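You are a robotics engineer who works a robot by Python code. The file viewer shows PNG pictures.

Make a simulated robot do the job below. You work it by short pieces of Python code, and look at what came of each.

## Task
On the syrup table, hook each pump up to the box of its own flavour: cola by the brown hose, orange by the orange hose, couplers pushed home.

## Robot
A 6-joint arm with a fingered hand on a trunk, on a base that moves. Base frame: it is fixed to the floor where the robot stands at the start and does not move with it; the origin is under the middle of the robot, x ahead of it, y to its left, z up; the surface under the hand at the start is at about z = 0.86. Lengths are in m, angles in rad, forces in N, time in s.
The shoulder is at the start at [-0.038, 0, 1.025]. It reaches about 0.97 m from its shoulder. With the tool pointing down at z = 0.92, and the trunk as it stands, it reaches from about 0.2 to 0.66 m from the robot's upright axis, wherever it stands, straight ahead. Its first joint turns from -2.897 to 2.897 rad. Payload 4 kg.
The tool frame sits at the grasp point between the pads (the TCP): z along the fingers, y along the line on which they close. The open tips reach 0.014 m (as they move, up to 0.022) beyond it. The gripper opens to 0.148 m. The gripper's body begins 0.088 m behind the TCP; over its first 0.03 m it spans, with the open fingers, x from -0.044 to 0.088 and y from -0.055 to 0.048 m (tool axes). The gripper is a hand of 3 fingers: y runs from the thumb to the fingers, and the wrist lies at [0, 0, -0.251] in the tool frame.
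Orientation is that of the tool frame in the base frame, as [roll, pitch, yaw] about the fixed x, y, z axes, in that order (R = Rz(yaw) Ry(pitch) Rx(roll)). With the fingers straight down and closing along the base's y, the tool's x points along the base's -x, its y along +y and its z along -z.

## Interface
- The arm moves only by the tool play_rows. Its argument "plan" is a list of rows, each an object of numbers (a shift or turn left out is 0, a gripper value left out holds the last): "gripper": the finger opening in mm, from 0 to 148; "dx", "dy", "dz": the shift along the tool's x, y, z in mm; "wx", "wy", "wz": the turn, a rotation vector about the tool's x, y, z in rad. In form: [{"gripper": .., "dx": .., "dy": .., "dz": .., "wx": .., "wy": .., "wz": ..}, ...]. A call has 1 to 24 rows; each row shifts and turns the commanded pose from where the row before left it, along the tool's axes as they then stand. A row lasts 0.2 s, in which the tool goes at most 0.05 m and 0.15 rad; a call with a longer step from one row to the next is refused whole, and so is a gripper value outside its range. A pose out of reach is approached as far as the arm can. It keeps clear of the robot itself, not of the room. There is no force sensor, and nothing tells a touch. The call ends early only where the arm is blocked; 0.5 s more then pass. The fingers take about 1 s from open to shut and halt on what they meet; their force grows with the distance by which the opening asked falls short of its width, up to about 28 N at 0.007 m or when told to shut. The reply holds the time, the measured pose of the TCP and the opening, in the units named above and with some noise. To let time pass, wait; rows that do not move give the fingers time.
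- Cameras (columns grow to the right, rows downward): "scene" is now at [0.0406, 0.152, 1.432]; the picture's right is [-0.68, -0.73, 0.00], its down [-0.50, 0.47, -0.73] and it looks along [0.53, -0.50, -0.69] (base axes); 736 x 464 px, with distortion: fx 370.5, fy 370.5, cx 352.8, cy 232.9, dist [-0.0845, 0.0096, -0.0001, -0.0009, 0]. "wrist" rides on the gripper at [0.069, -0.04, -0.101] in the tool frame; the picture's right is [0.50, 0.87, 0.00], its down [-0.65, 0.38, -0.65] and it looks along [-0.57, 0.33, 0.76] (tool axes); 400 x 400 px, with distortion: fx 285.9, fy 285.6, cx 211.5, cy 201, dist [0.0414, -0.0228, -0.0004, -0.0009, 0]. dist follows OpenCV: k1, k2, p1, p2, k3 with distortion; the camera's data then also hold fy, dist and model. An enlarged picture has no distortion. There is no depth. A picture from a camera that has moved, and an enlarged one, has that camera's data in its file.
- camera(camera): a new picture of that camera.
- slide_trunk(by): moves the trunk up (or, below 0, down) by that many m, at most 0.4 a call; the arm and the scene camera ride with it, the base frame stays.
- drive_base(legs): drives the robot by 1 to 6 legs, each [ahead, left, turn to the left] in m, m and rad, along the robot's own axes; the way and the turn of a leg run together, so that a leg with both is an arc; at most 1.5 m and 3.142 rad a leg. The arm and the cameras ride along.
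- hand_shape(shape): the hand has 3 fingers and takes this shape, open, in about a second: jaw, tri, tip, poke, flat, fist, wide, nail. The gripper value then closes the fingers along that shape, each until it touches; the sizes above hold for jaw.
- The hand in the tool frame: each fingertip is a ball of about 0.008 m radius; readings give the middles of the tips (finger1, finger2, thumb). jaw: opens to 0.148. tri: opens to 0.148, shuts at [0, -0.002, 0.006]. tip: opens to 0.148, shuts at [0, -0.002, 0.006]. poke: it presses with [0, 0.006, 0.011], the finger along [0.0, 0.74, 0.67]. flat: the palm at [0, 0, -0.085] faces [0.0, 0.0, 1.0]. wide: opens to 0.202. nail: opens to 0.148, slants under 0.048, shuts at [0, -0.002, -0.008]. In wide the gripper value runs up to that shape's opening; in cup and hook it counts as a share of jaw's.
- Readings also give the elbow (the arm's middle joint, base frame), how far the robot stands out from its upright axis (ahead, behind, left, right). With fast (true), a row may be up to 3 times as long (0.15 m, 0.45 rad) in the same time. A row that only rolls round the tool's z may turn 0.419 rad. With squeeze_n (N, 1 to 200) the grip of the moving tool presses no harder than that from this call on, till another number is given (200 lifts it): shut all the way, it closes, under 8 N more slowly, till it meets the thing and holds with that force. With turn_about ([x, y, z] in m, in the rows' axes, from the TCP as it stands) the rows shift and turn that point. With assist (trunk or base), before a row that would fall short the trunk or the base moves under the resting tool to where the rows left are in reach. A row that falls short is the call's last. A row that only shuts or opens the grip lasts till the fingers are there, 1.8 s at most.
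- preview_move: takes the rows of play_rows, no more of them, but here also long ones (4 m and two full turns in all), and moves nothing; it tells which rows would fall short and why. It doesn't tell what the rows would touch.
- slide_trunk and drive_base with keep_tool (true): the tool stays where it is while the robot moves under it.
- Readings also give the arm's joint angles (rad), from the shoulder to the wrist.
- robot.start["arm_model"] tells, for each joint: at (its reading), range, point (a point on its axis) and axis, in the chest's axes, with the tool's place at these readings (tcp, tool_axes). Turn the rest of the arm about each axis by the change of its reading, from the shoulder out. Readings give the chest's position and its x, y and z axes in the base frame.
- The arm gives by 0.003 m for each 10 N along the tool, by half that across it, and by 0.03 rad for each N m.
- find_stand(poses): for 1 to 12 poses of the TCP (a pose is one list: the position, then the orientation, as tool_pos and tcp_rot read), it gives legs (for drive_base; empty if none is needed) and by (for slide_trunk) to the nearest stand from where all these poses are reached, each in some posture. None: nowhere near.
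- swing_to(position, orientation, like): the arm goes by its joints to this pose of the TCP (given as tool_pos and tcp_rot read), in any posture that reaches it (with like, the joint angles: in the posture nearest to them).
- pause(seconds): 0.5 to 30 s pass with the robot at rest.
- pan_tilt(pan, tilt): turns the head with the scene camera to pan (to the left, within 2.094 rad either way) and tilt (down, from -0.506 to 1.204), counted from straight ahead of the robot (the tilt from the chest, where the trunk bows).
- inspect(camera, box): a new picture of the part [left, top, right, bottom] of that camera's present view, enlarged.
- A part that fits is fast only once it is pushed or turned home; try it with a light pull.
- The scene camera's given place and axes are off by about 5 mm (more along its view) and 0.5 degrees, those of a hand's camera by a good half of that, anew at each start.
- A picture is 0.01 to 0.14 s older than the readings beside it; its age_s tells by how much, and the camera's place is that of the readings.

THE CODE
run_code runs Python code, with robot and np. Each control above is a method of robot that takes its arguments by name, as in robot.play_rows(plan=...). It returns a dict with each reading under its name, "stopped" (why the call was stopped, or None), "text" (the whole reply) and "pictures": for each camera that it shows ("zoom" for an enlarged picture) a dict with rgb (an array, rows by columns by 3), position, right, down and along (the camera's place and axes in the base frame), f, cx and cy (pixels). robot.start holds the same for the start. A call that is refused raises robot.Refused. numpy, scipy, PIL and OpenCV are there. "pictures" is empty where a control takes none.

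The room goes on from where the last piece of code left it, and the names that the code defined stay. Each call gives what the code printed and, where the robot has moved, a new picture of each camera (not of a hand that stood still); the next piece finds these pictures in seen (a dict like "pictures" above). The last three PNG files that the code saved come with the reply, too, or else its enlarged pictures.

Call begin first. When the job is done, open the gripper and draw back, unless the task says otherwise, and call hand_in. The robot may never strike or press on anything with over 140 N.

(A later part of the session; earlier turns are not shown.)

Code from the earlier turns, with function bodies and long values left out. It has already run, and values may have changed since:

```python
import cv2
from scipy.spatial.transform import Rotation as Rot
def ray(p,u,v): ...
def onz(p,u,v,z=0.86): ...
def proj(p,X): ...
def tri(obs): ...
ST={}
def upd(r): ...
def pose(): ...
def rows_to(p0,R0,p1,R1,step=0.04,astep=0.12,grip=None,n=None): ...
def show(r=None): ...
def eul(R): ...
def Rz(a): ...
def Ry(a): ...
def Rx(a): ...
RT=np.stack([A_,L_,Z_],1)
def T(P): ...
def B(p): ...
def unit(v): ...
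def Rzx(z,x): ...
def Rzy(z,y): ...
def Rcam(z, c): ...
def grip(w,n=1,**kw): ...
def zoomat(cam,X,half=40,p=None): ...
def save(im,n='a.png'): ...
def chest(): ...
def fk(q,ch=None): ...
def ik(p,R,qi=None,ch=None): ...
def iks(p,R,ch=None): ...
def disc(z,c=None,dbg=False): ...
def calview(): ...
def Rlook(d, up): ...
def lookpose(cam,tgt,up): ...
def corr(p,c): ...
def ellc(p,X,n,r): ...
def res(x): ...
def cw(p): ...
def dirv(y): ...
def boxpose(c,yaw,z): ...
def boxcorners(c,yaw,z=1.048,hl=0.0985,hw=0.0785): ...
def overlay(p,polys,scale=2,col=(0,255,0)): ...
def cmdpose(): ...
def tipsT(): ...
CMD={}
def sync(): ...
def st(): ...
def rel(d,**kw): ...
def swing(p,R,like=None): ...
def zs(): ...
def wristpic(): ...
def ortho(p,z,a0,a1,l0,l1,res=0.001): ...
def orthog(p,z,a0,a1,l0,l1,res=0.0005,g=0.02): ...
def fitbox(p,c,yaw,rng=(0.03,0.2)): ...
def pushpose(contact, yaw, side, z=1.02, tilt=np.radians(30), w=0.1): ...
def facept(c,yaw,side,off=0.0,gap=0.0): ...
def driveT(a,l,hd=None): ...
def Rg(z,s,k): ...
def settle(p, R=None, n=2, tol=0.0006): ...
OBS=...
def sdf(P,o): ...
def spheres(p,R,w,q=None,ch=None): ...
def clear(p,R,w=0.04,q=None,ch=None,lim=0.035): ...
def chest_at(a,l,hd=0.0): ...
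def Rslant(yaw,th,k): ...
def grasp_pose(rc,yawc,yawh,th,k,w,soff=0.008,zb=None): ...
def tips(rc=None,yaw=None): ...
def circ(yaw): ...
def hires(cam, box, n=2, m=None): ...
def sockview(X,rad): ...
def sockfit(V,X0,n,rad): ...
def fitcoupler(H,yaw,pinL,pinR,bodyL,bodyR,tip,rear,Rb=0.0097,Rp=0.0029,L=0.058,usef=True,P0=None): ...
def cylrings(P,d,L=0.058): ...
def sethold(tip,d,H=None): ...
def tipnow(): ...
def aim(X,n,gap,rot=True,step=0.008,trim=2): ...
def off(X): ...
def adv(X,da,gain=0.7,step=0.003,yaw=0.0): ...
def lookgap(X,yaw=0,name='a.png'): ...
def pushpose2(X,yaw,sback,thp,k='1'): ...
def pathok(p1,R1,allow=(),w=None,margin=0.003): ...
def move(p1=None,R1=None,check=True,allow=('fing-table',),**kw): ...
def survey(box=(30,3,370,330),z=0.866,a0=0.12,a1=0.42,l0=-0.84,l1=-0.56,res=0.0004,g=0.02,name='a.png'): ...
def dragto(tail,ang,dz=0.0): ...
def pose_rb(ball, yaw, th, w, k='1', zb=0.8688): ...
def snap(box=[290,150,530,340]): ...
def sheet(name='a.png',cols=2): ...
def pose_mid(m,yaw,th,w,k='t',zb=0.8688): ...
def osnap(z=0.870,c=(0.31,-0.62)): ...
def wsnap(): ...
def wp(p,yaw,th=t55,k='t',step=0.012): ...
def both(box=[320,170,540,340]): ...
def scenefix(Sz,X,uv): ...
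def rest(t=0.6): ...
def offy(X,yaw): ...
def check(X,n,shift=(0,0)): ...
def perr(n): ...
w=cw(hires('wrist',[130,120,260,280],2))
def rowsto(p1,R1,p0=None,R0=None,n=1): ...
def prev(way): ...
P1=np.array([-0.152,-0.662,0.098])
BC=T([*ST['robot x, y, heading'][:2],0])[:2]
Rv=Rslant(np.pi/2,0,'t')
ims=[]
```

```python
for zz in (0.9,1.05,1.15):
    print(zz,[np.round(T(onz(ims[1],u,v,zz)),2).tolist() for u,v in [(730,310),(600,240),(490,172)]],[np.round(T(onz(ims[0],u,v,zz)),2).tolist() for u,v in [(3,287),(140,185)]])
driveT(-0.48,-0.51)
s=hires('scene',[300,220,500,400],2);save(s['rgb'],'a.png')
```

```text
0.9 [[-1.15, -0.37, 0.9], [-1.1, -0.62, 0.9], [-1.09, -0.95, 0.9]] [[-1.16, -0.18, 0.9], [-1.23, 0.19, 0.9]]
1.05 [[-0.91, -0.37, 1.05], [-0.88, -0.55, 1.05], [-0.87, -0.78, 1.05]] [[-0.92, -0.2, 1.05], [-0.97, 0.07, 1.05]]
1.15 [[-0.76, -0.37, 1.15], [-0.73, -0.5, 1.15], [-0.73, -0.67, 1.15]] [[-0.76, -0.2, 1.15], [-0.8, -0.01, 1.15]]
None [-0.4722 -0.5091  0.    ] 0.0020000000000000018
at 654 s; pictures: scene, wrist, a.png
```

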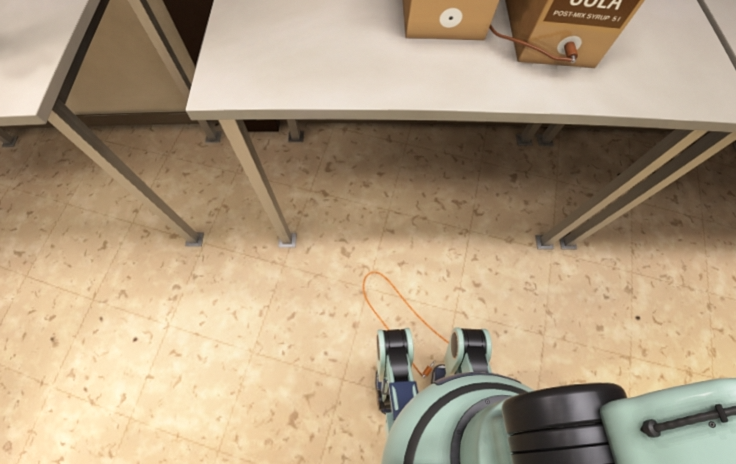

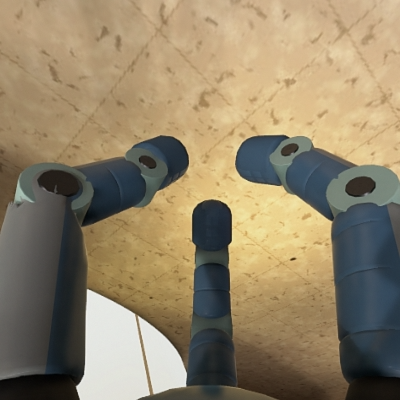

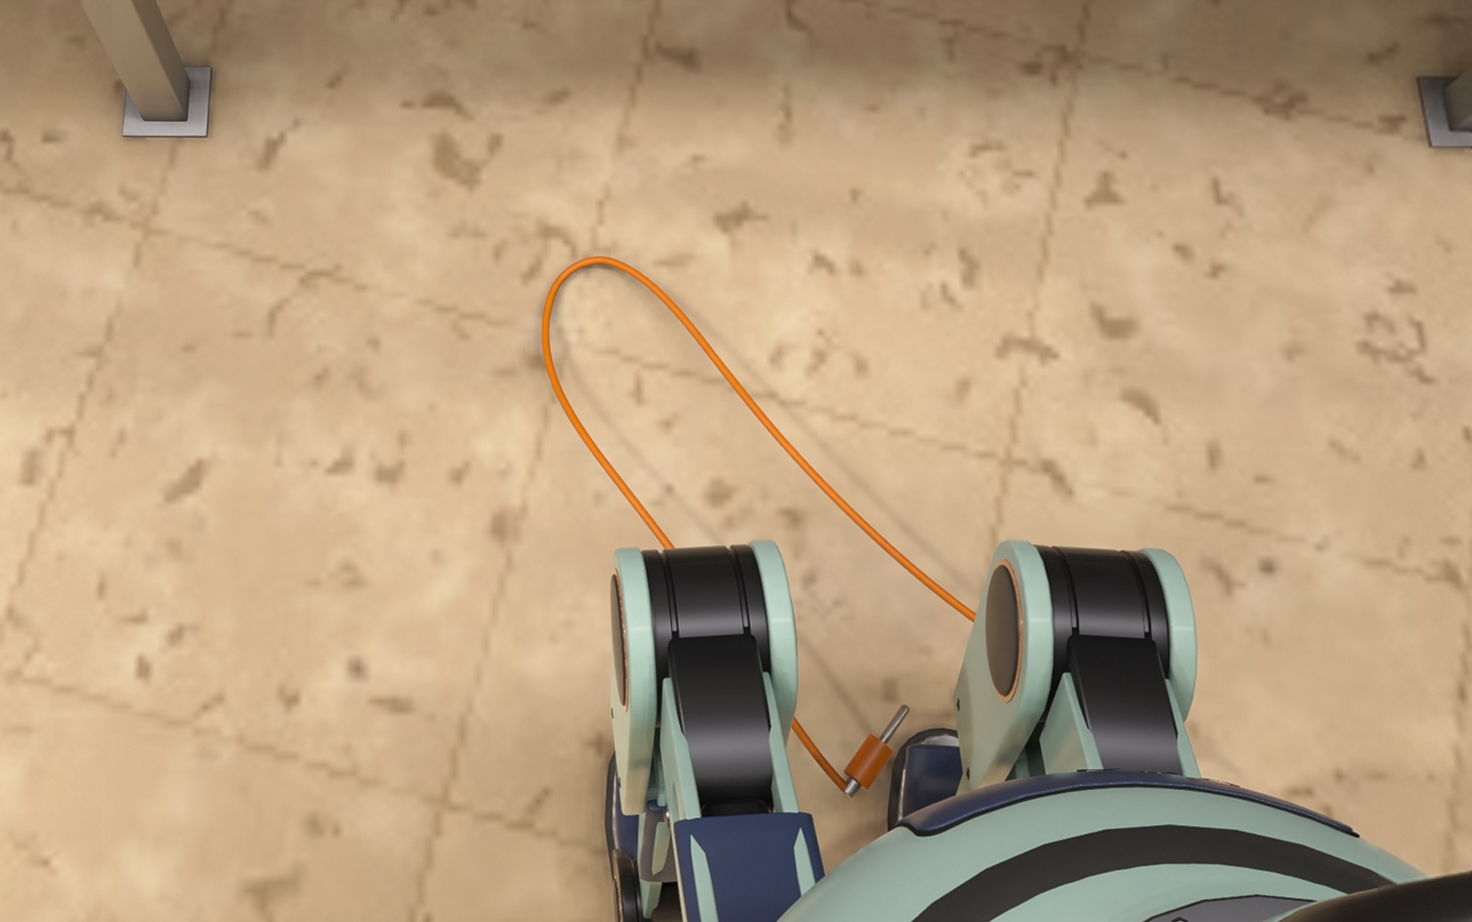

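```python
old=ims;new=[]
for pan in (2.09,-2.09):
    upd(robot.pan_tilt(pan=pan,tilt=0.7));p=robot.camera(camera='scene')['pictures']['scene'];new.append(p)
save(np.vstack([p['rgb'] for p in new]),'a.png')
rowsI=[]
for zz in (0.8,0.9,1.0):
    a=ortho(old[1],zz,-1.8,-0.5,-1.6,0.0,0.004).astype(float);b=ortho(new[1],zz,-1.8,-0.5,-1.6,0.0,0.004).astype(float)
    rowsI.append(((a+b)/2).astype(np.uint8))
save(np.hstack(rowsI),'b.png')
upd(robot.pan_tilt(pan=0,tilt=1.2));print(T(new[1]['position']),T(old[1]['position']))
```

```text
[-0.5372 -0.377   1.4128] [-0.3431 -0.3768  1.4128]
at 662 s; pictures: scene, wrist, a.png, b.png
```

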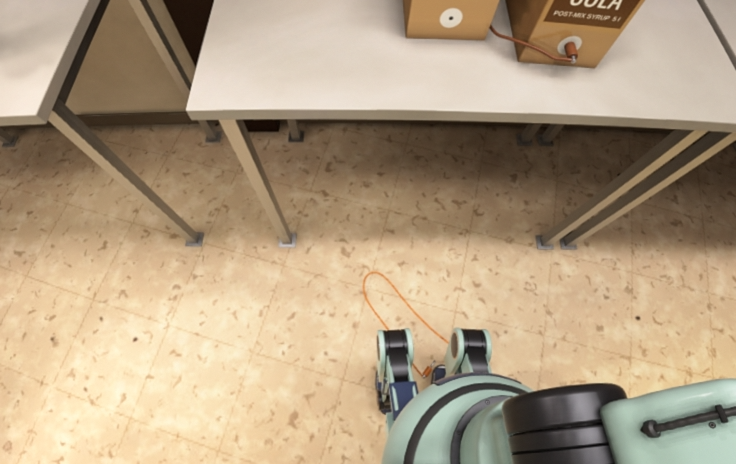

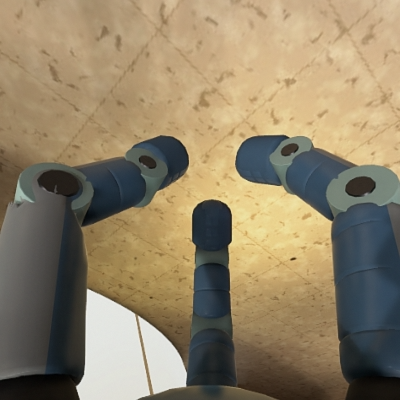

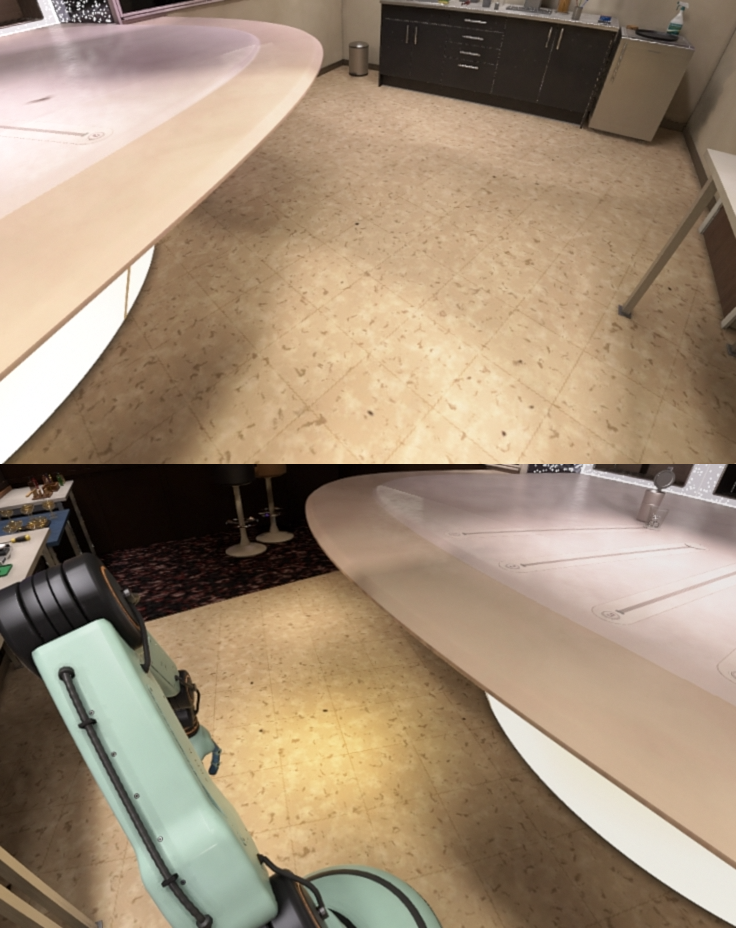

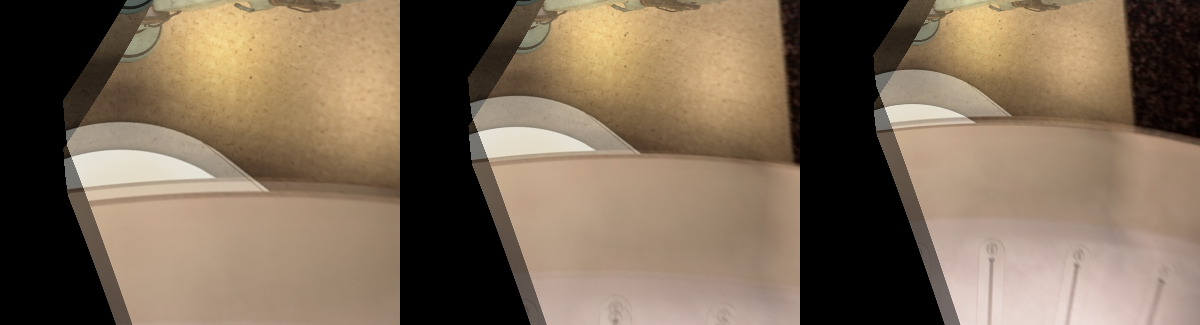

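```python
driveT(-0.575,-0.51)
r=upd(robot.slide_trunk(by=-0.15));sync();st()
BC=T([*ST['robot x, y, heading'][:2],0])[:2];print(BC)
OBS['bar']=([-1.56,-0.6],0,[0.5,1.5],0.96)
s=hires('scene',[300,220,500,400],2);save(orthog(s,0.003,-0.50,-0.05,-0.75,-0.25,0.0006,0.05),'a.png');S1=s
for k,yw in (('t',np.pi/2),('t',0),('t',-np.pi/2),('t',np.pi)):
  for P in ([BC[0]+0.3,BC[1]-0.3,0.45],[BC[0]+0.42,BC[1]+0.05,0.35],[BC[0]+0.38,BC[1]+0.07,0.02]):
    q,e=ik(B(P),Rslant(yw,0,k),[0.3,1.5,0,1.5,0,0,0]);print(round(yw,2),np.round(P,2),np.round(q,2),round(e,4))
```

```text
None [-0.5713 -0.5084  0.    ] 0.0030000000000000027
t 666.0 T [-0.5911 -0.9996  0.5948] err mm [0. 0. 0.] rerr [0. 0. 0.] w 0.0264 q [ 1.59  0.7   0.    1.87  0.43  0.63 -0.37]
[-0.5718 -0.5085]
1.57 [-0.27 -0.81  0.45] [0.73 0.78 0.   1.99 0.72 0.25 0.16] 0.0
1.57 [-0.15 -0.46  0.35] [-0.1   0.98  0.    1.82 -0.26  0.1   1.93] 0.0
1.57 [-0.19 -0.44  0.02] [-0.13  1.97  0.    0.69 -0.13  0.24  1.83] 0.0
0 [-0.27 -0.81  0.45] [0.73 0.78 0.   1.99 0.72 0.25 1.73] 0.0
0 [-0.15 -0.46  0.35] [-0.1   0.98  0.    1.82  2.86 -0.1   0.38] 0.0004
0 [-0.19 -0.44  0.02] [-0.15  1.95  0.    0.74  2.86 -0.21  0.42] 0.0082
-1.57 [-0.27 -0.81  0.45] [ 0.73  0.78  0.    1.99 -2.42 -0.25  0.16] 0.0
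-1.57 [-0.15 -0.46  0.35] [-0.1   0.98  0.    1.82 -0.26  0.1  -1.21] 0.0
-1.57 [-0.19 -0.44  0.02] [-0.13  1.97  0.    0.69 -0.13  0.24 -1.31] 0.0
3.14 [-0.27 -0.81  0.45] [ 0.73  0.78  0.    1.99  0.72  0.25 -1.42] 0.0
3.14 [-0.15 -0.46  0.35] [-0.1   0.98  0.    1.82 -0.26  0.1   0.36] 0.0
3.14 [-0.19 -0.44  0.02] [-0.13  1.97  0.    0.69 -0.13  0.24  0.26] 0.0
at 666 s; pictures: scene, wrist, a.png
```

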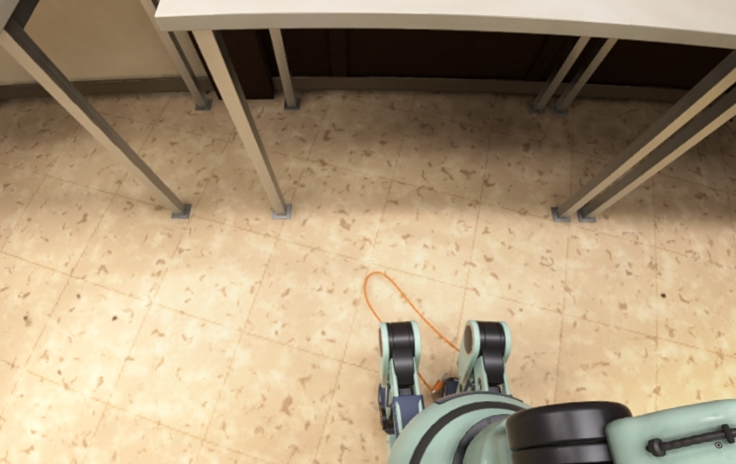

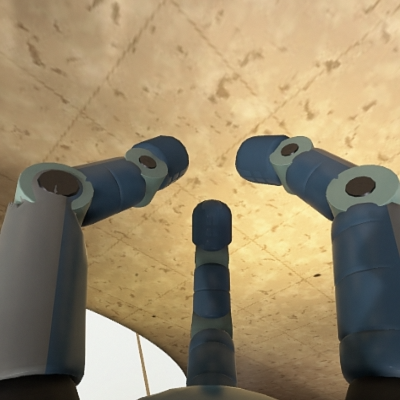

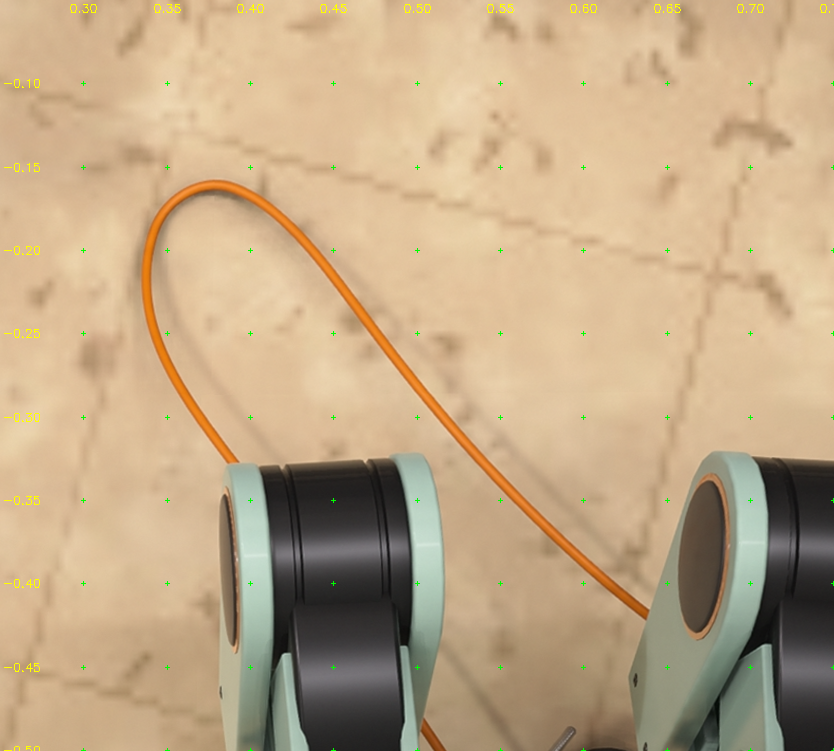

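```python
Rp=Rslant(np.pi,0,'t')
for P in ([-0.16,-0.378,0.014],[-0.16,-0.378,0.0],[-0.19,-0.43,0.01]):
    q,e=ik(B(P),Rp,[-0.2,1.9,0,0.7,0,0.2,0.3]);print(P,np.round(q,2),round(e,4))
way=[(B([-0.27,-0.81,0.45]),Rslant(np.radians(130),np.radians(10),'t'),6),(B([-0.15,-0.45,0.36]),Rslant(np.pi,np.radians(12),'t'),6),(B([-0.16,-0.378,0.16]),Rslant(np.pi,np.radians(5),'t'),5),(B([-0.16,-0.378,0.014]),Rp,5)]
print(prev(way))
for p1,R1,n in way[:3]:
    move(p1,R1,step=0.03,astep=0.1)
W1=cw(hires('wrist',[3,3,397,397],2));save(orthog(W1,0.003,-0.30,-0.08,-0.52,-0.28,0.0003,0.02),'a.png')
```

```text
[-0.16, -0.378, 0.014] [-0.23  2.06  0.    0.42 -0.13  0.41  0.35] 0.0131
[-0.16, -0.378, 0.0] [-0.23  2.06  0.    0.44 -0.14  0.38  0.36] 0.0243
[-0.19, -0.43, 0.01] [-0.15  2.04  0.    0.55 -0.12  0.31  0.26] 0.0
would fall short: row 22 (row 22: joint 2 at its end (1 is at the shoulder); short by 0.017 m and 0.0 rad; no clear posture reaches the last pose from here; with assist t
t 669.3 T [-0.2692 -0.8097  0.4519] err mm [0.8 0.3 1.9] rerr [ 0.004 -0.001  0.003] w 0.0264 q [ 0.74  0.83  0.    1.82  0.4   0.51 -0.23]
t 672.7 T [-0.1501 -0.4493  0.3632] err mm [-0.1  0.7  3.2] rerr [0.003 0.002 0.002] w 0.0264 q [-0.11  1.01  0.    1.64 -0.    0.46  0.12]
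t 674.7 T [-0.1588 -0.3772  0.1625] err mm [1.2 0.8 2.5] rerr [ 0.001 -0.001  0.002] w 0.0264 q [-0.24  1.52  0.    1.18 -0.13  0.28  0.36]
at 675 s; pictures: scene, wrist, a.png
```

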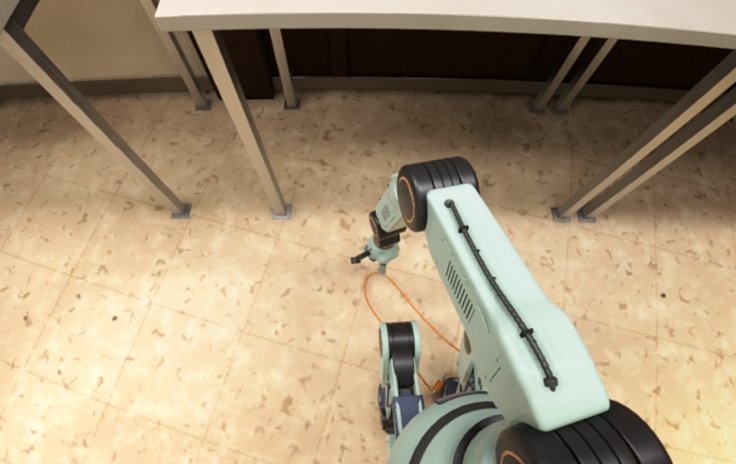

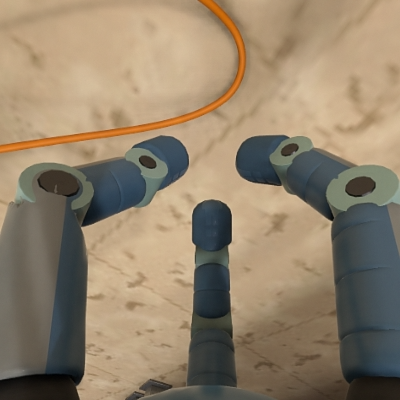

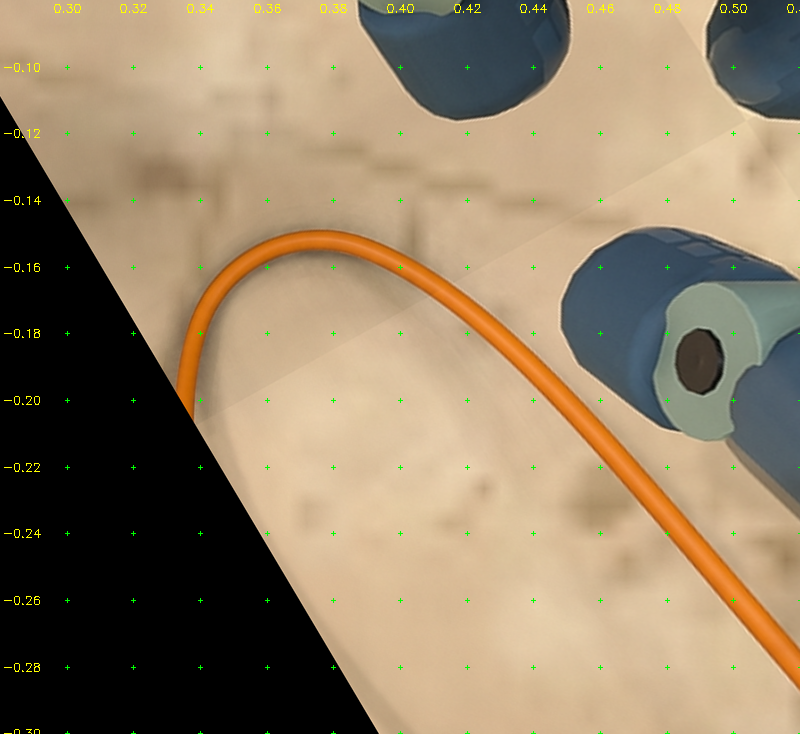

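```python
move(B([-0.10,-0.33,0.17]),Rslant(np.pi,np.radians(5),'t'),step=0.02)
W2=cw(hires('wrist',[3,3,397,397],2))
move(B([-0.16,-0.31,0.20]),Rslant(np.radians(200),np.radians(8),'t'),step=0.02)
W3=cw(hires('wrist',[3,3,397,397],2))
from scipy import ndimage as ndi
def omask(p):
    h=cv2.cvtColor(p['rgb'],cv2.COLOR_RGB2HSV);return ((h[...,1]>165)&(h[...,0]>6)&(h[...,0]<20)&(h[...,2]>90))
def ridge(p):
    m=cv2.morphologyEx(omask(p).astype(np.uint8),cv2.MORPH_CLOSE,np.ones((5,5),np.uint8))>0
    return ndi.gaussian_filter(ndi.distance_transform_edt(m)-ndi.distance_transform_edt(~m),1.0)
def curve3(ref,oth,zs,stepn=14):
    D=ridge(ref);mx=(D>1.0)&((D>=ndi.maximum_filter(D,(1,7)))|(D>=ndi.maximum_filter(D,(7,1))))&(D>0.85*ndi.maximum_filter(D,15))
    vs,us=np.nonzero(mx);keep=[]
    for u,v in zip(us,vs):
        if all((u-a)**2+(v-b)**2>stepn**2 for a,b in keep):keep.append((u,v))
    Ds=[ridge(o) for o in oth];out=[]
    for u,v in keep:
        o,w=ray(ref,u,v);P=o+((zs-o[2])/w[2])[:,None]*w;sc=0
        for p,Dd in zip(oth,Ds):
            uv=proj(p,P);sc=sc+np.clip(ndi.map_coordinates(Dd,[uv[:,1],uv[:,0]],order=1,cval=0),-8,20)
        i=np.argmax(sc);out.append(np.r_[T(P[i]),sc[i]])
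    return np.array(out)
C=curve3(W3,[W1,W2,S1],np.arange(0,0.12,0.0005),25);print(np.round(C[np.argsort(-C[:,1])],3))
save(np.hstack([W2['rgb'],W3['rgb']]),'a.png')
```

```text
t 676.0 T [-0.0998 -0.3289  0.1712] err mm [0.2 1.1 1.2] rerr [ 0.001 -0.001  0.002] w 0.0264 q [-0.29  1.61  0.    0.85 -0.09  0.54  0.36]
t 677.3 T [-0.1593 -0.3086  0.2018] err mm [0.7 1.4 1.8] rerr [ 0.001 -0.001  0.007] w 0.0264 q [-0.37  1.46  0.    1.16 -0.2   0.44  0.2 ]
[[-0.195 -0.335  0.011 11.267]
 [-0.217 -0.337  0.008 11.893]
 [-0.236 -0.337  0.026  3.555]
 [-0.227 -0.338  0.014 11.429]
 [-0.206 -0.338  0.002 11.049]
 [-0.183 -0.338  0.006  8.78 ]
 [-0.245 -0.339  0.03   3.544]
 [-0.253 -0.34   0.039  3.538]
 [-0.172 -0.342  0.008  5.513]
 [-0.26  -0.342  0.046  3.697]
 [-0.268 -0.345  0.046  3.613]
 [-0.161 -0.351  0.004  4.142]
 [-0.155 -0.363  0.004  3.884]
 [-0.153 -0.376  0.007  4.232]
 [-0.157 -0.39   0.012  5.309]
 [-0.165 -0.401  0.018  6.728]
 [-0.18  -0.416  0.026  7.715]
 [-0.191 -0.426  0.031  8.529]
 [-0.2   -0.431  0.039  9.842]
 [-0.21  -0.437  0.044 10.257]
 [-0.218 -0.442  0.049 10.646]
 [-0.227 -0.446  0.055 10.912]
 [-0.235 -0.45   0.06  11.333]
 [-0.25  -0.456  0.073  8.615]
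 [-0.244 -0.458  0.061 11.313]
 [-0.258 -0.462  0.075  7.99 ]
 [-0.265 -0.466  0.08   8.048]
 [-0.272 -0.47   0.083  7.975]]
at 677 s; pictures: scene, wrist, a.png
```

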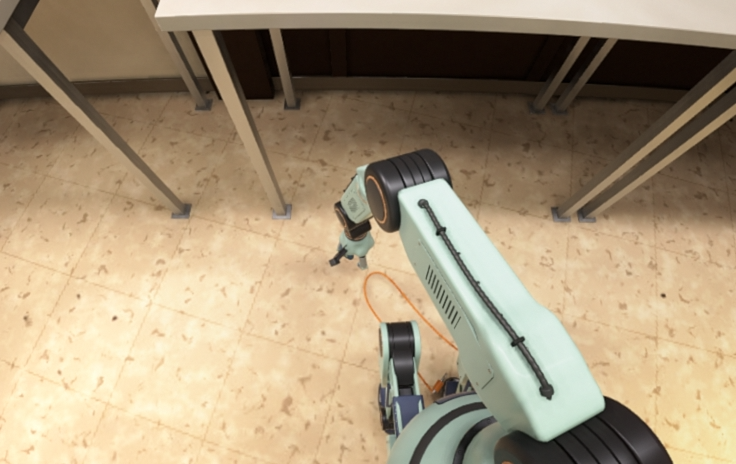

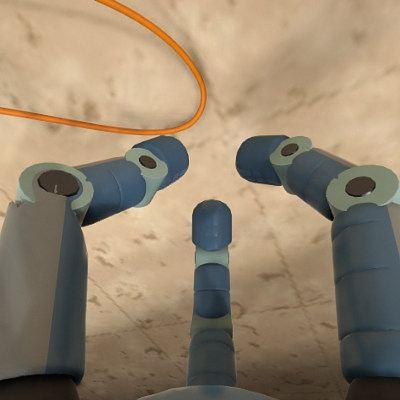

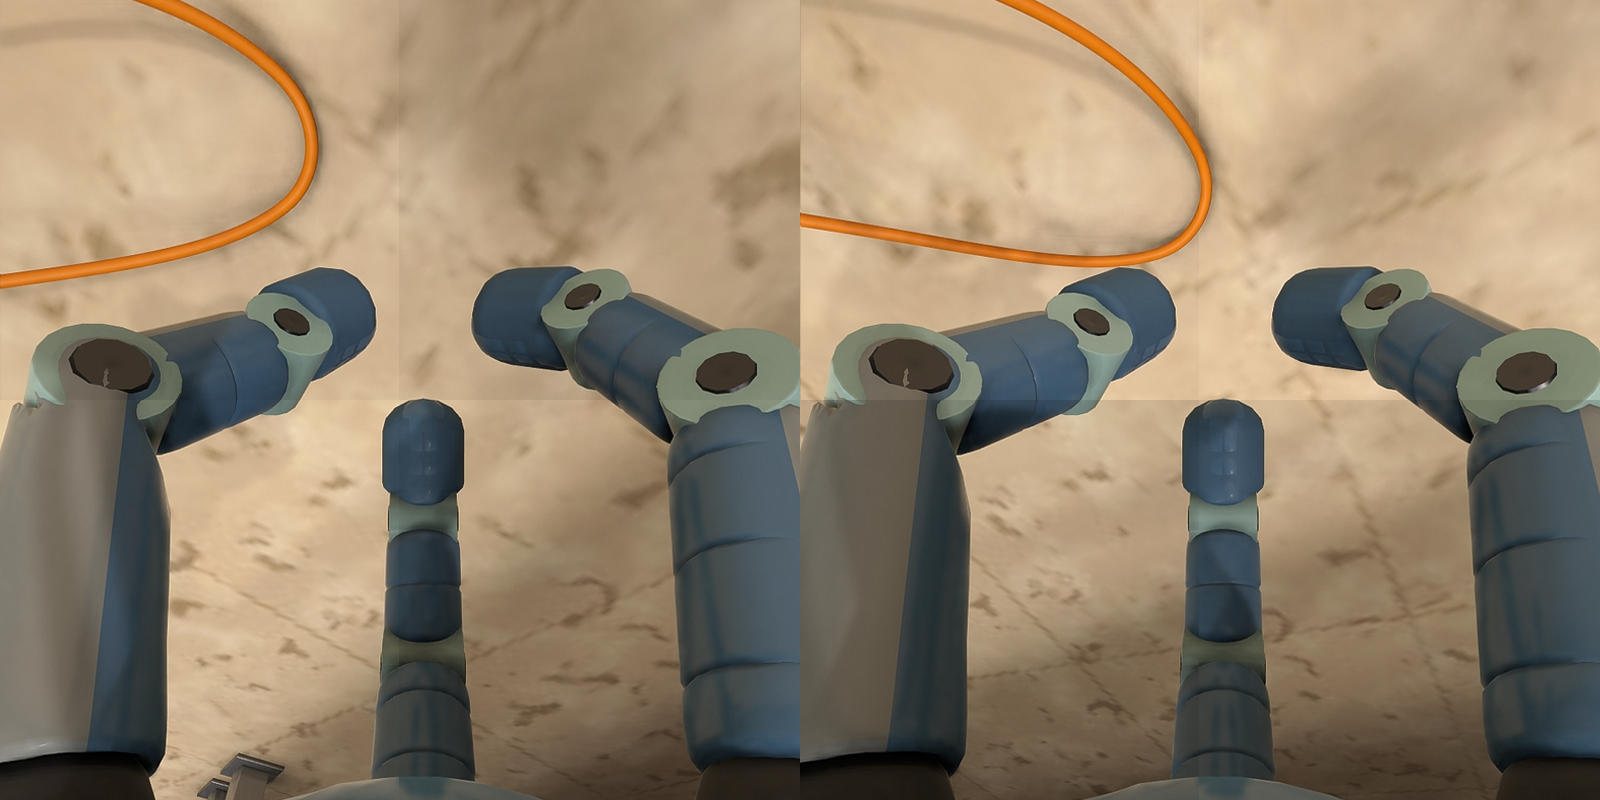

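```python
yc=np.radians(123);Rc=Rslant(yc,0,'t')
Pc=np.array([-0.200,-0.431,0.0])-dirv(yc)*0.006
move(B(Pc+[0,0,0.14]),Rc,step=0.02,astep=0.1,grip=50)
print(prev([(B(Pc+[0,0,0.02]),Rc,6)]))
move(B(Pc+[0,0,0.085]),Rc,step=0.015)
w=wristpic();save(np.hstack([cv2.resize(w['rgb'],(700,700)),cv2.resize(orthog(w,0.039,-0.27,-0.13,-0.50,-0.36,0.0002,0.02),(700,700))]),'a.png');print(np.round(tipsT(),3))
```

```text
joint jump 10 10 [-0.17  1.52  0.    1.37 -0.89  0.04  1.92] [-0.15  1.53  0.    1.37 -1.81  0.04  2.95]
Traceback (most recent call last):
  File "code144", line 3, in <module>
    move(B(Pc+[0,0,0.14]),Rc,step=0.02,astep=0.1,grip=50)
    ~~~~^^^^^^^^^^^^^^^^^^^^^^^^^^^^^^^^^^^^^^^^^^^^^^^^^
  File "code58", line 17, in move
    if check and not pathok(np.array(p1,float),R1,allow,kw.get('grip')): raise RuntimeError('path refused')
                                                                         ^^^^^^^^^^^^^^^^^^^^^^^^^^^^^^^^^^
RuntimeError: path refused
at 677 s; pictures: none, as the robot has not moved
```

```python
def Rtl(yaw,tilt): return Rot.from_rotvec(RT@np.array([0,1,0])*np.radians(tilt)).as_matrix()@Rslant(yaw,0,'t')
print(RT.T@Rtl(yc,10)[:,2])
for z,t in ((0.14,12),(0.085,9),(0.05,6),(0.02,3),(0.02,0)):
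    q,e=ik(B(Pc+[0,0,z]),Rtl(yc,t),[-0.15,1.8,0,1,0,0.3,1.1]);print(z,t,np.round(q,2),round(e,4))
move(B(Pc+[0,0,0.14]),Rtl(yc,12),step=0.02,astep=0.1,grip=50)
print(prev([(B(Pc+[0,0,0.085]),Rtl(yc,9),3),(B(Pc+[0,0,0.02]),Rtl(yc,3),6)]))
move(B(Pc+[0,0,0.085]),Rtl(yc,9),step=0.015)
w=wristpic();save(np.hstack([cv2.resize(w['rgb'],(700,700)),cv2.resize(orthog(w,0.039,-0.27,-0.13,-0.50,-0.36,0.0002,0.02),(700,700))]),'a.png');print(np.round(tipsT(),3))
```

```text
[-0.1736 -0.     -0.9848]
0.14 12 [-0.13  1.58  0.    1.16 -0.01  0.37  1.14] 0.0
0.085 9 [-0.13  1.74  0.    0.96 -0.03  0.35  1.16] 0.0
0.05 6 [-0.13  1.86  0.    0.8  -0.05  0.34  1.18] 0.0
0.02 3 [-0.14  1.99  0.    0.63 -0.08  0.34  1.21] 0.0
0.02 0 [-0.14  1.96  0.    0.72 -0.15  0.22  1.28] 0.0
t 681.2 T [-0.1947 -0.4351  0.1417] err mm [2.  0.9 1.7] rerr [-0.    -0.003  0.   ] w 0.0503 q [-0.13  1.58  0.    1.16 -0.01  0.37  1.15]
every row is in reach
t 682.5 T [-0.1956 -0.4351  0.0868] err mm [1.2 0.9 1.8] rerr [0.    0.002 0.   ] w 0.0503 q [-0.14  1.74  0.    0.95 -0.04  0.36  1.17]
[[-0.164 -0.434  0.075]
 [-0.211 -0.464  0.083]
 [-0.215 -0.408  0.084]]
at 682 s; pictures: scene, wrist, a.png
```

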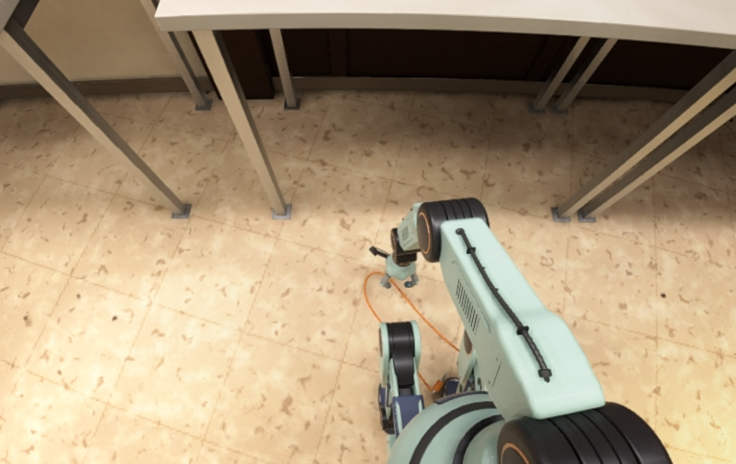

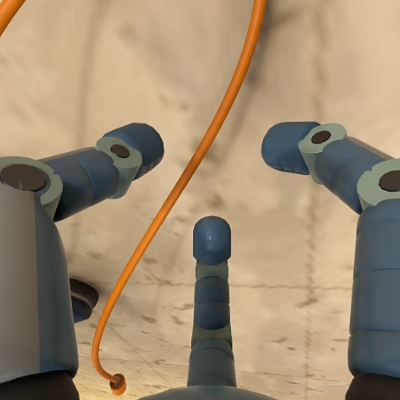

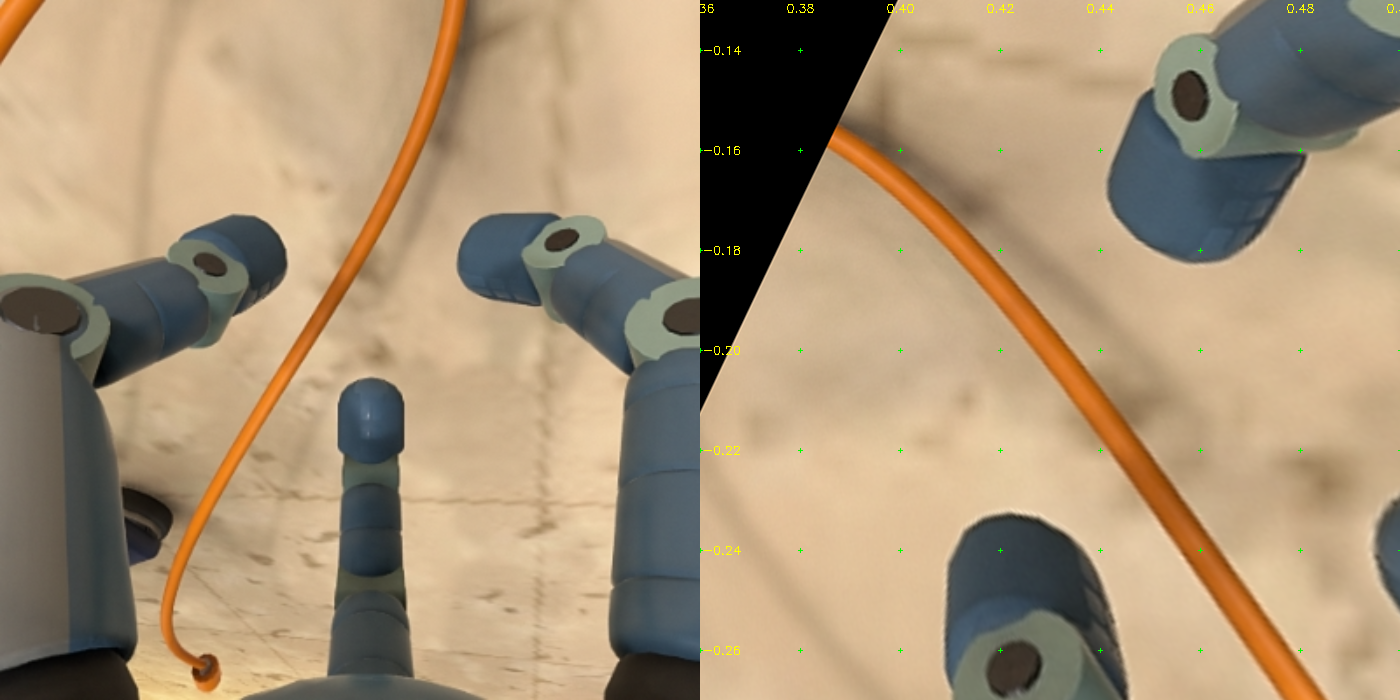

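```python
move(B(Pc+[0,0,0.05]),Rtl(yc,6),step=0.01)
move(B(Pc+[0,0,0.019]),Rtl(yc,3),step=0.008);print(np.round(tipsT(),3))
a=wristpic()['rgb']
grip(0,squeeze_n=20);rest(0.6);st();print(np.round(tipsT(),3))
b=wristpic()['rgb'];save(cv2.resize(np.hstack([a,b]),None,fx=1.8,fy=1.8),'a.png')
```

```text
t 683.6 T [-0.1963 -0.4357  0.0513] err mm [0.4 0.3 1.3] rerr [-0.001 -0.003  0.002] w 0.0503 q [-0.14  1.86  0.    0.8  -0.06  0.34  1.19]
t 684.8 T [-0.1959 -0.4345  0.0207] err mm [0.8 1.5 1.7] rerr [-0.001 -0.    -0.001] w 0.0503 q [-0.14  1.99  0.    0.62 -0.08  0.34  1.22]
[[-0.163 -0.433  0.012]
 [-0.211 -0.463  0.016]
 [-0.214 -0.407  0.016]]
t 687.7 T [-0.196  -0.4346  0.0207] err mm [0.7 1.4 1.7] rerr [ 0.001 -0.003 -0.002] w 0.0 q [-0.14  1.99  0.    0.62 -0.08  0.34  1.22]
[[-0.189 -0.435  0.012]
 [-0.199 -0.441  0.013]
 [-0.199 -0.431  0.014]]
at 688 s; pictures: scene, wrist, a.png
```

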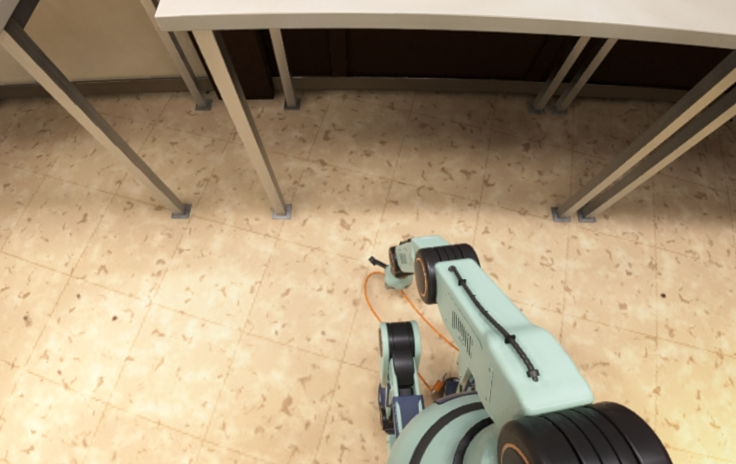

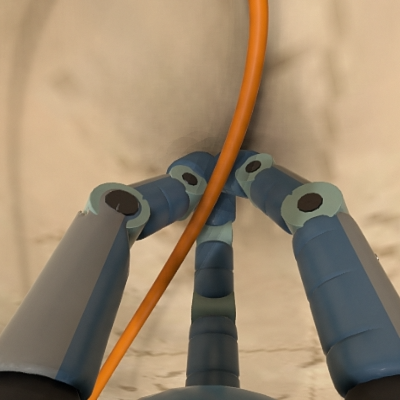

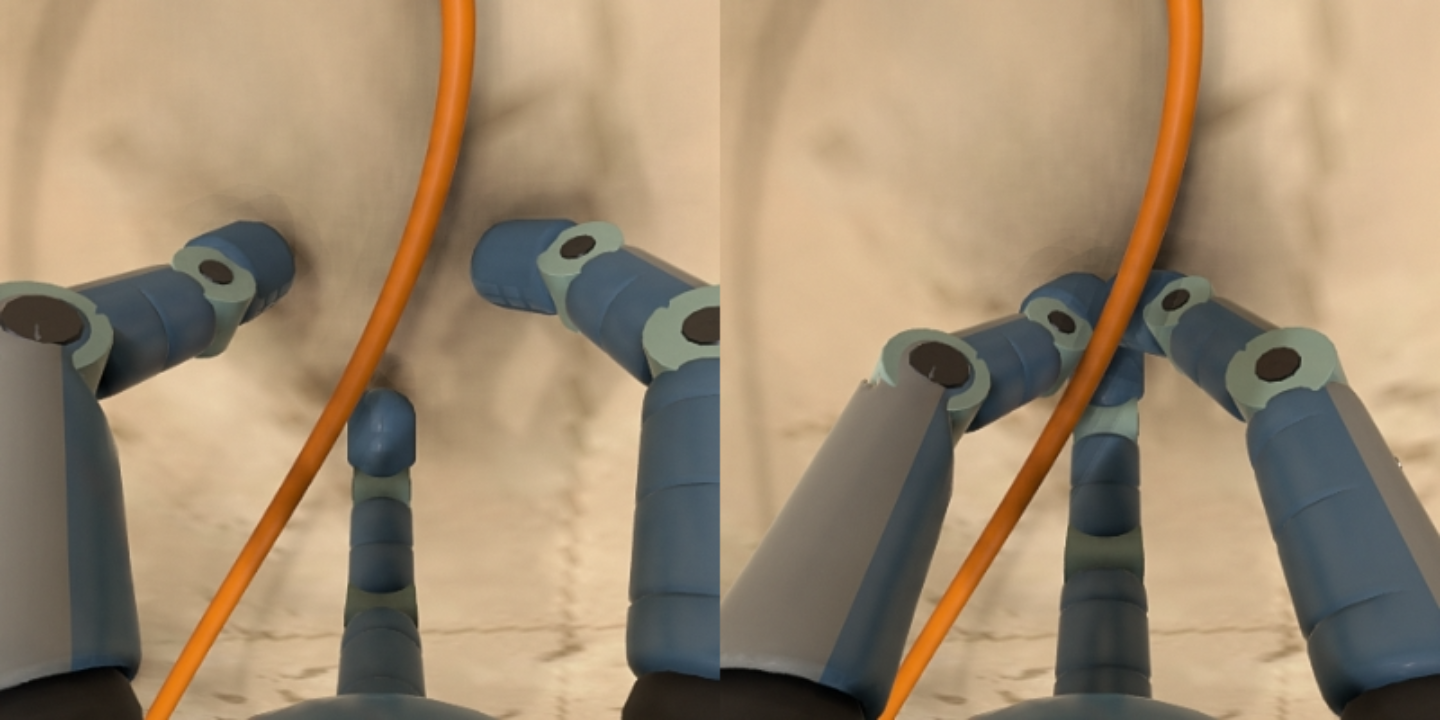

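```python
ims=[]
move(B(Pc+[0.005,0,0.07]),Rtl(yc,8),step=0.006);both([300,220,520,400])
move(B(Pc+[0.03,0.0,0.16]),Rtl(yc,12),step=0.008);both([300,220,520,400])
save(np.vstack(ims),'a.png')
```

```text
t 692.0 T [-0.1893 -0.4348  0.0713] err mm [2.4 1.3 1.3] rerr [ 0.001 -0.007 -0.001] w 0.0 q [-0.13  1.8   0.    0.87 -0.04  0.36  1.18]
t 694.7 T [-0.165  -0.4343  0.1619] err mm [1.7 1.7 1.9] rerr [ 0.002 -0.002  0.001] w 0.0 q [-0.13  1.54  0.    1.12 -0.    0.44  1.13]
at 695 s; pictures: scene, wrist, a.png
```

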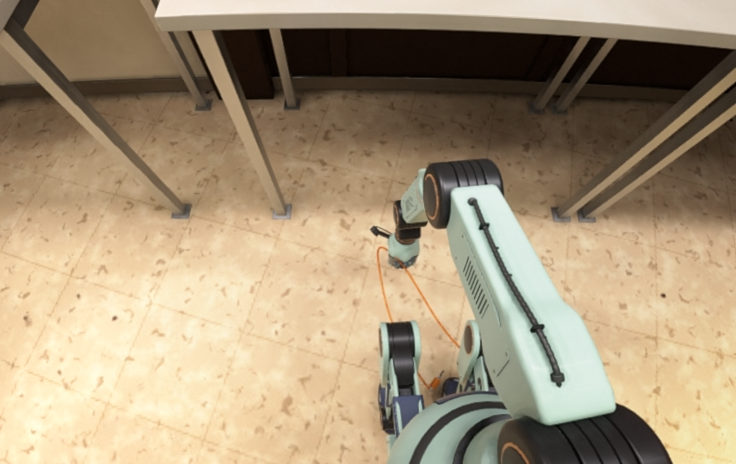

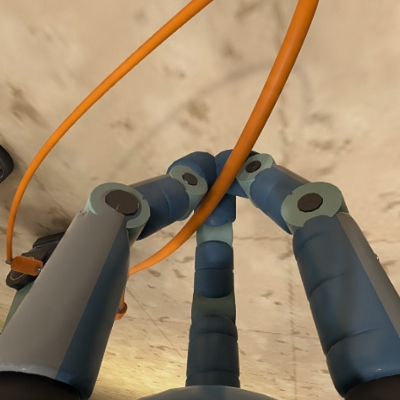

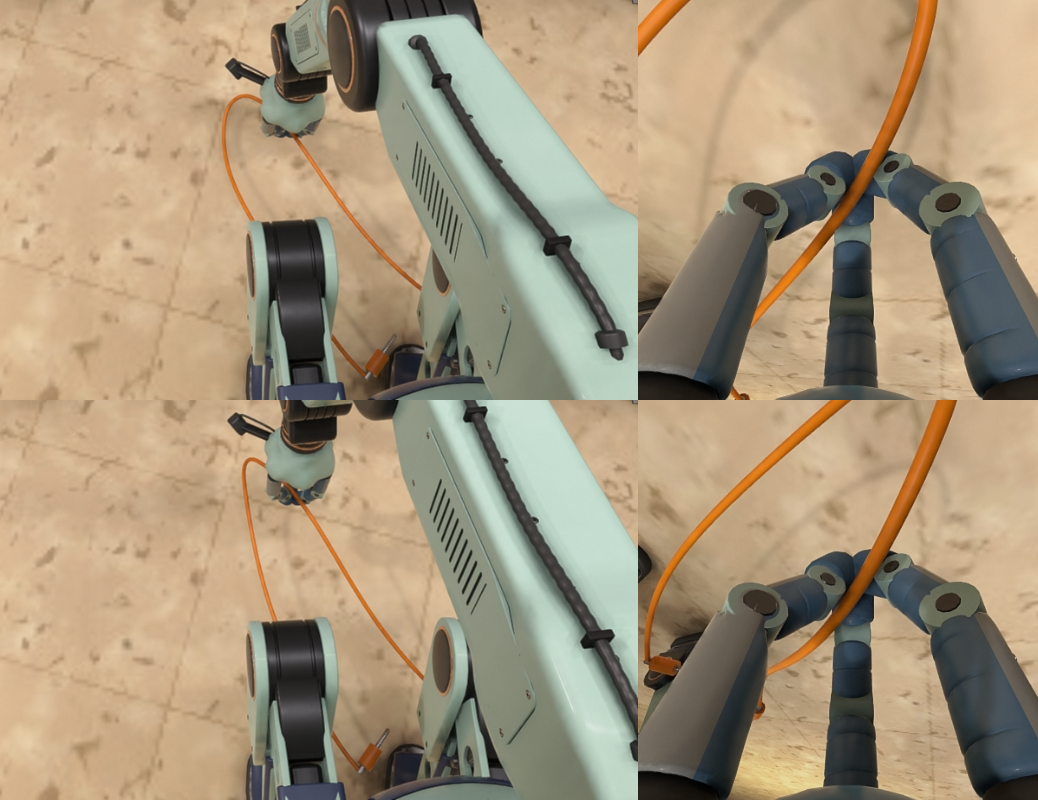

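```python
ims=[]
move(B([-0.14,-0.41,0.25]),Rtl(yc,12),step=0.008);both([280,180,540,400])
r=upd(robot.slide_trunk(by=0.12));sync();print(r['stopped']);st();both([280,180,540,400])
save(np.vstack(ims),'a.png')
```

```text
t 697.7 T [-0.1391 -0.4087  0.2524] err mm [0.9 1.3 2.4] rerr [ 0.002 -0.002  0.001] w 0.0 q [-0.17  1.31  0.    1.31 -0.01  0.48  1.18]
None
t 700.0 T [-0.1388 -0.4098  0.3713] err mm [0. 0. 0.] rerr [0. 0. 0.] w 0.0 q [-0.17  1.38  0.    1.2   0.    0.56  1.16]
at 700 s; pictures: scene, wrist, a.png
```

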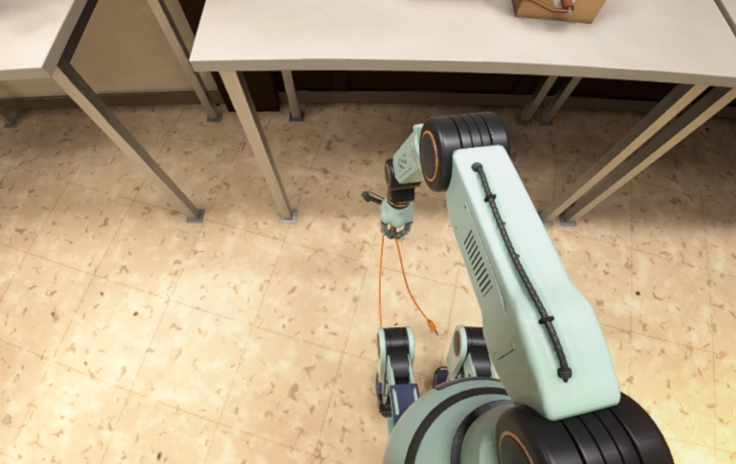

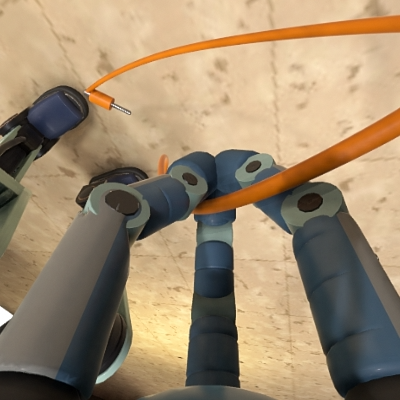

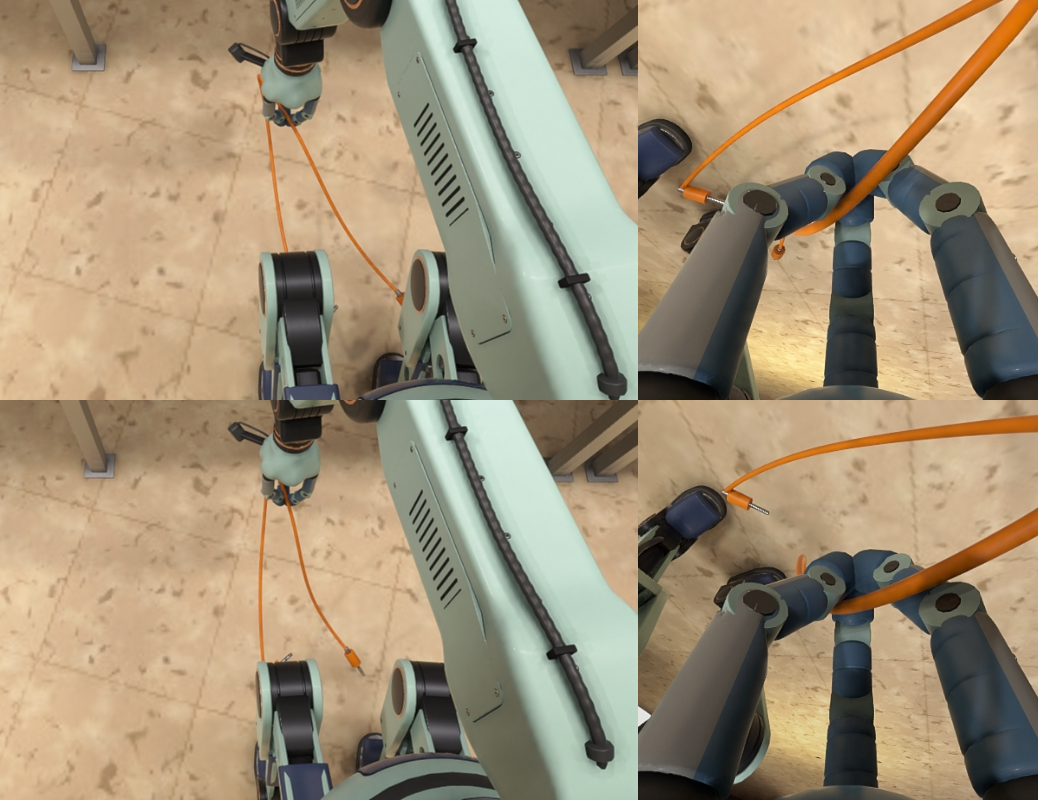

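```python
ims=[]
move(B([-0.15,-0.41,0.47]),Rtl(yc,10),step=0.008);both([280,180,540,400])
r=upd(robot.slide_trunk(by=0.185));sync();print(r['stopped']);st();rest(1.5);both([280,180,540,400])
save(np.vstack(ims),'a.png')
```

```text
t 703.1 T [-0.1517 -0.4077  0.47  ] err mm [-1.7  2.3  0. ] rerr [ 0.002  0.004 -0.001] w 0.0 q [-0.18  1.09  0.    1.54 -0.    0.48  1.18]
None
t 706.1 T [-0.1542 -0.4075  0.6546] err mm [0. 0. 0.] rerr [0. 0. 0.] w 0.0 q [-0.2   1.19  0.    1.62  0.05  0.4   1.15]
at 708 s; pictures: scene, wrist, a.png
```

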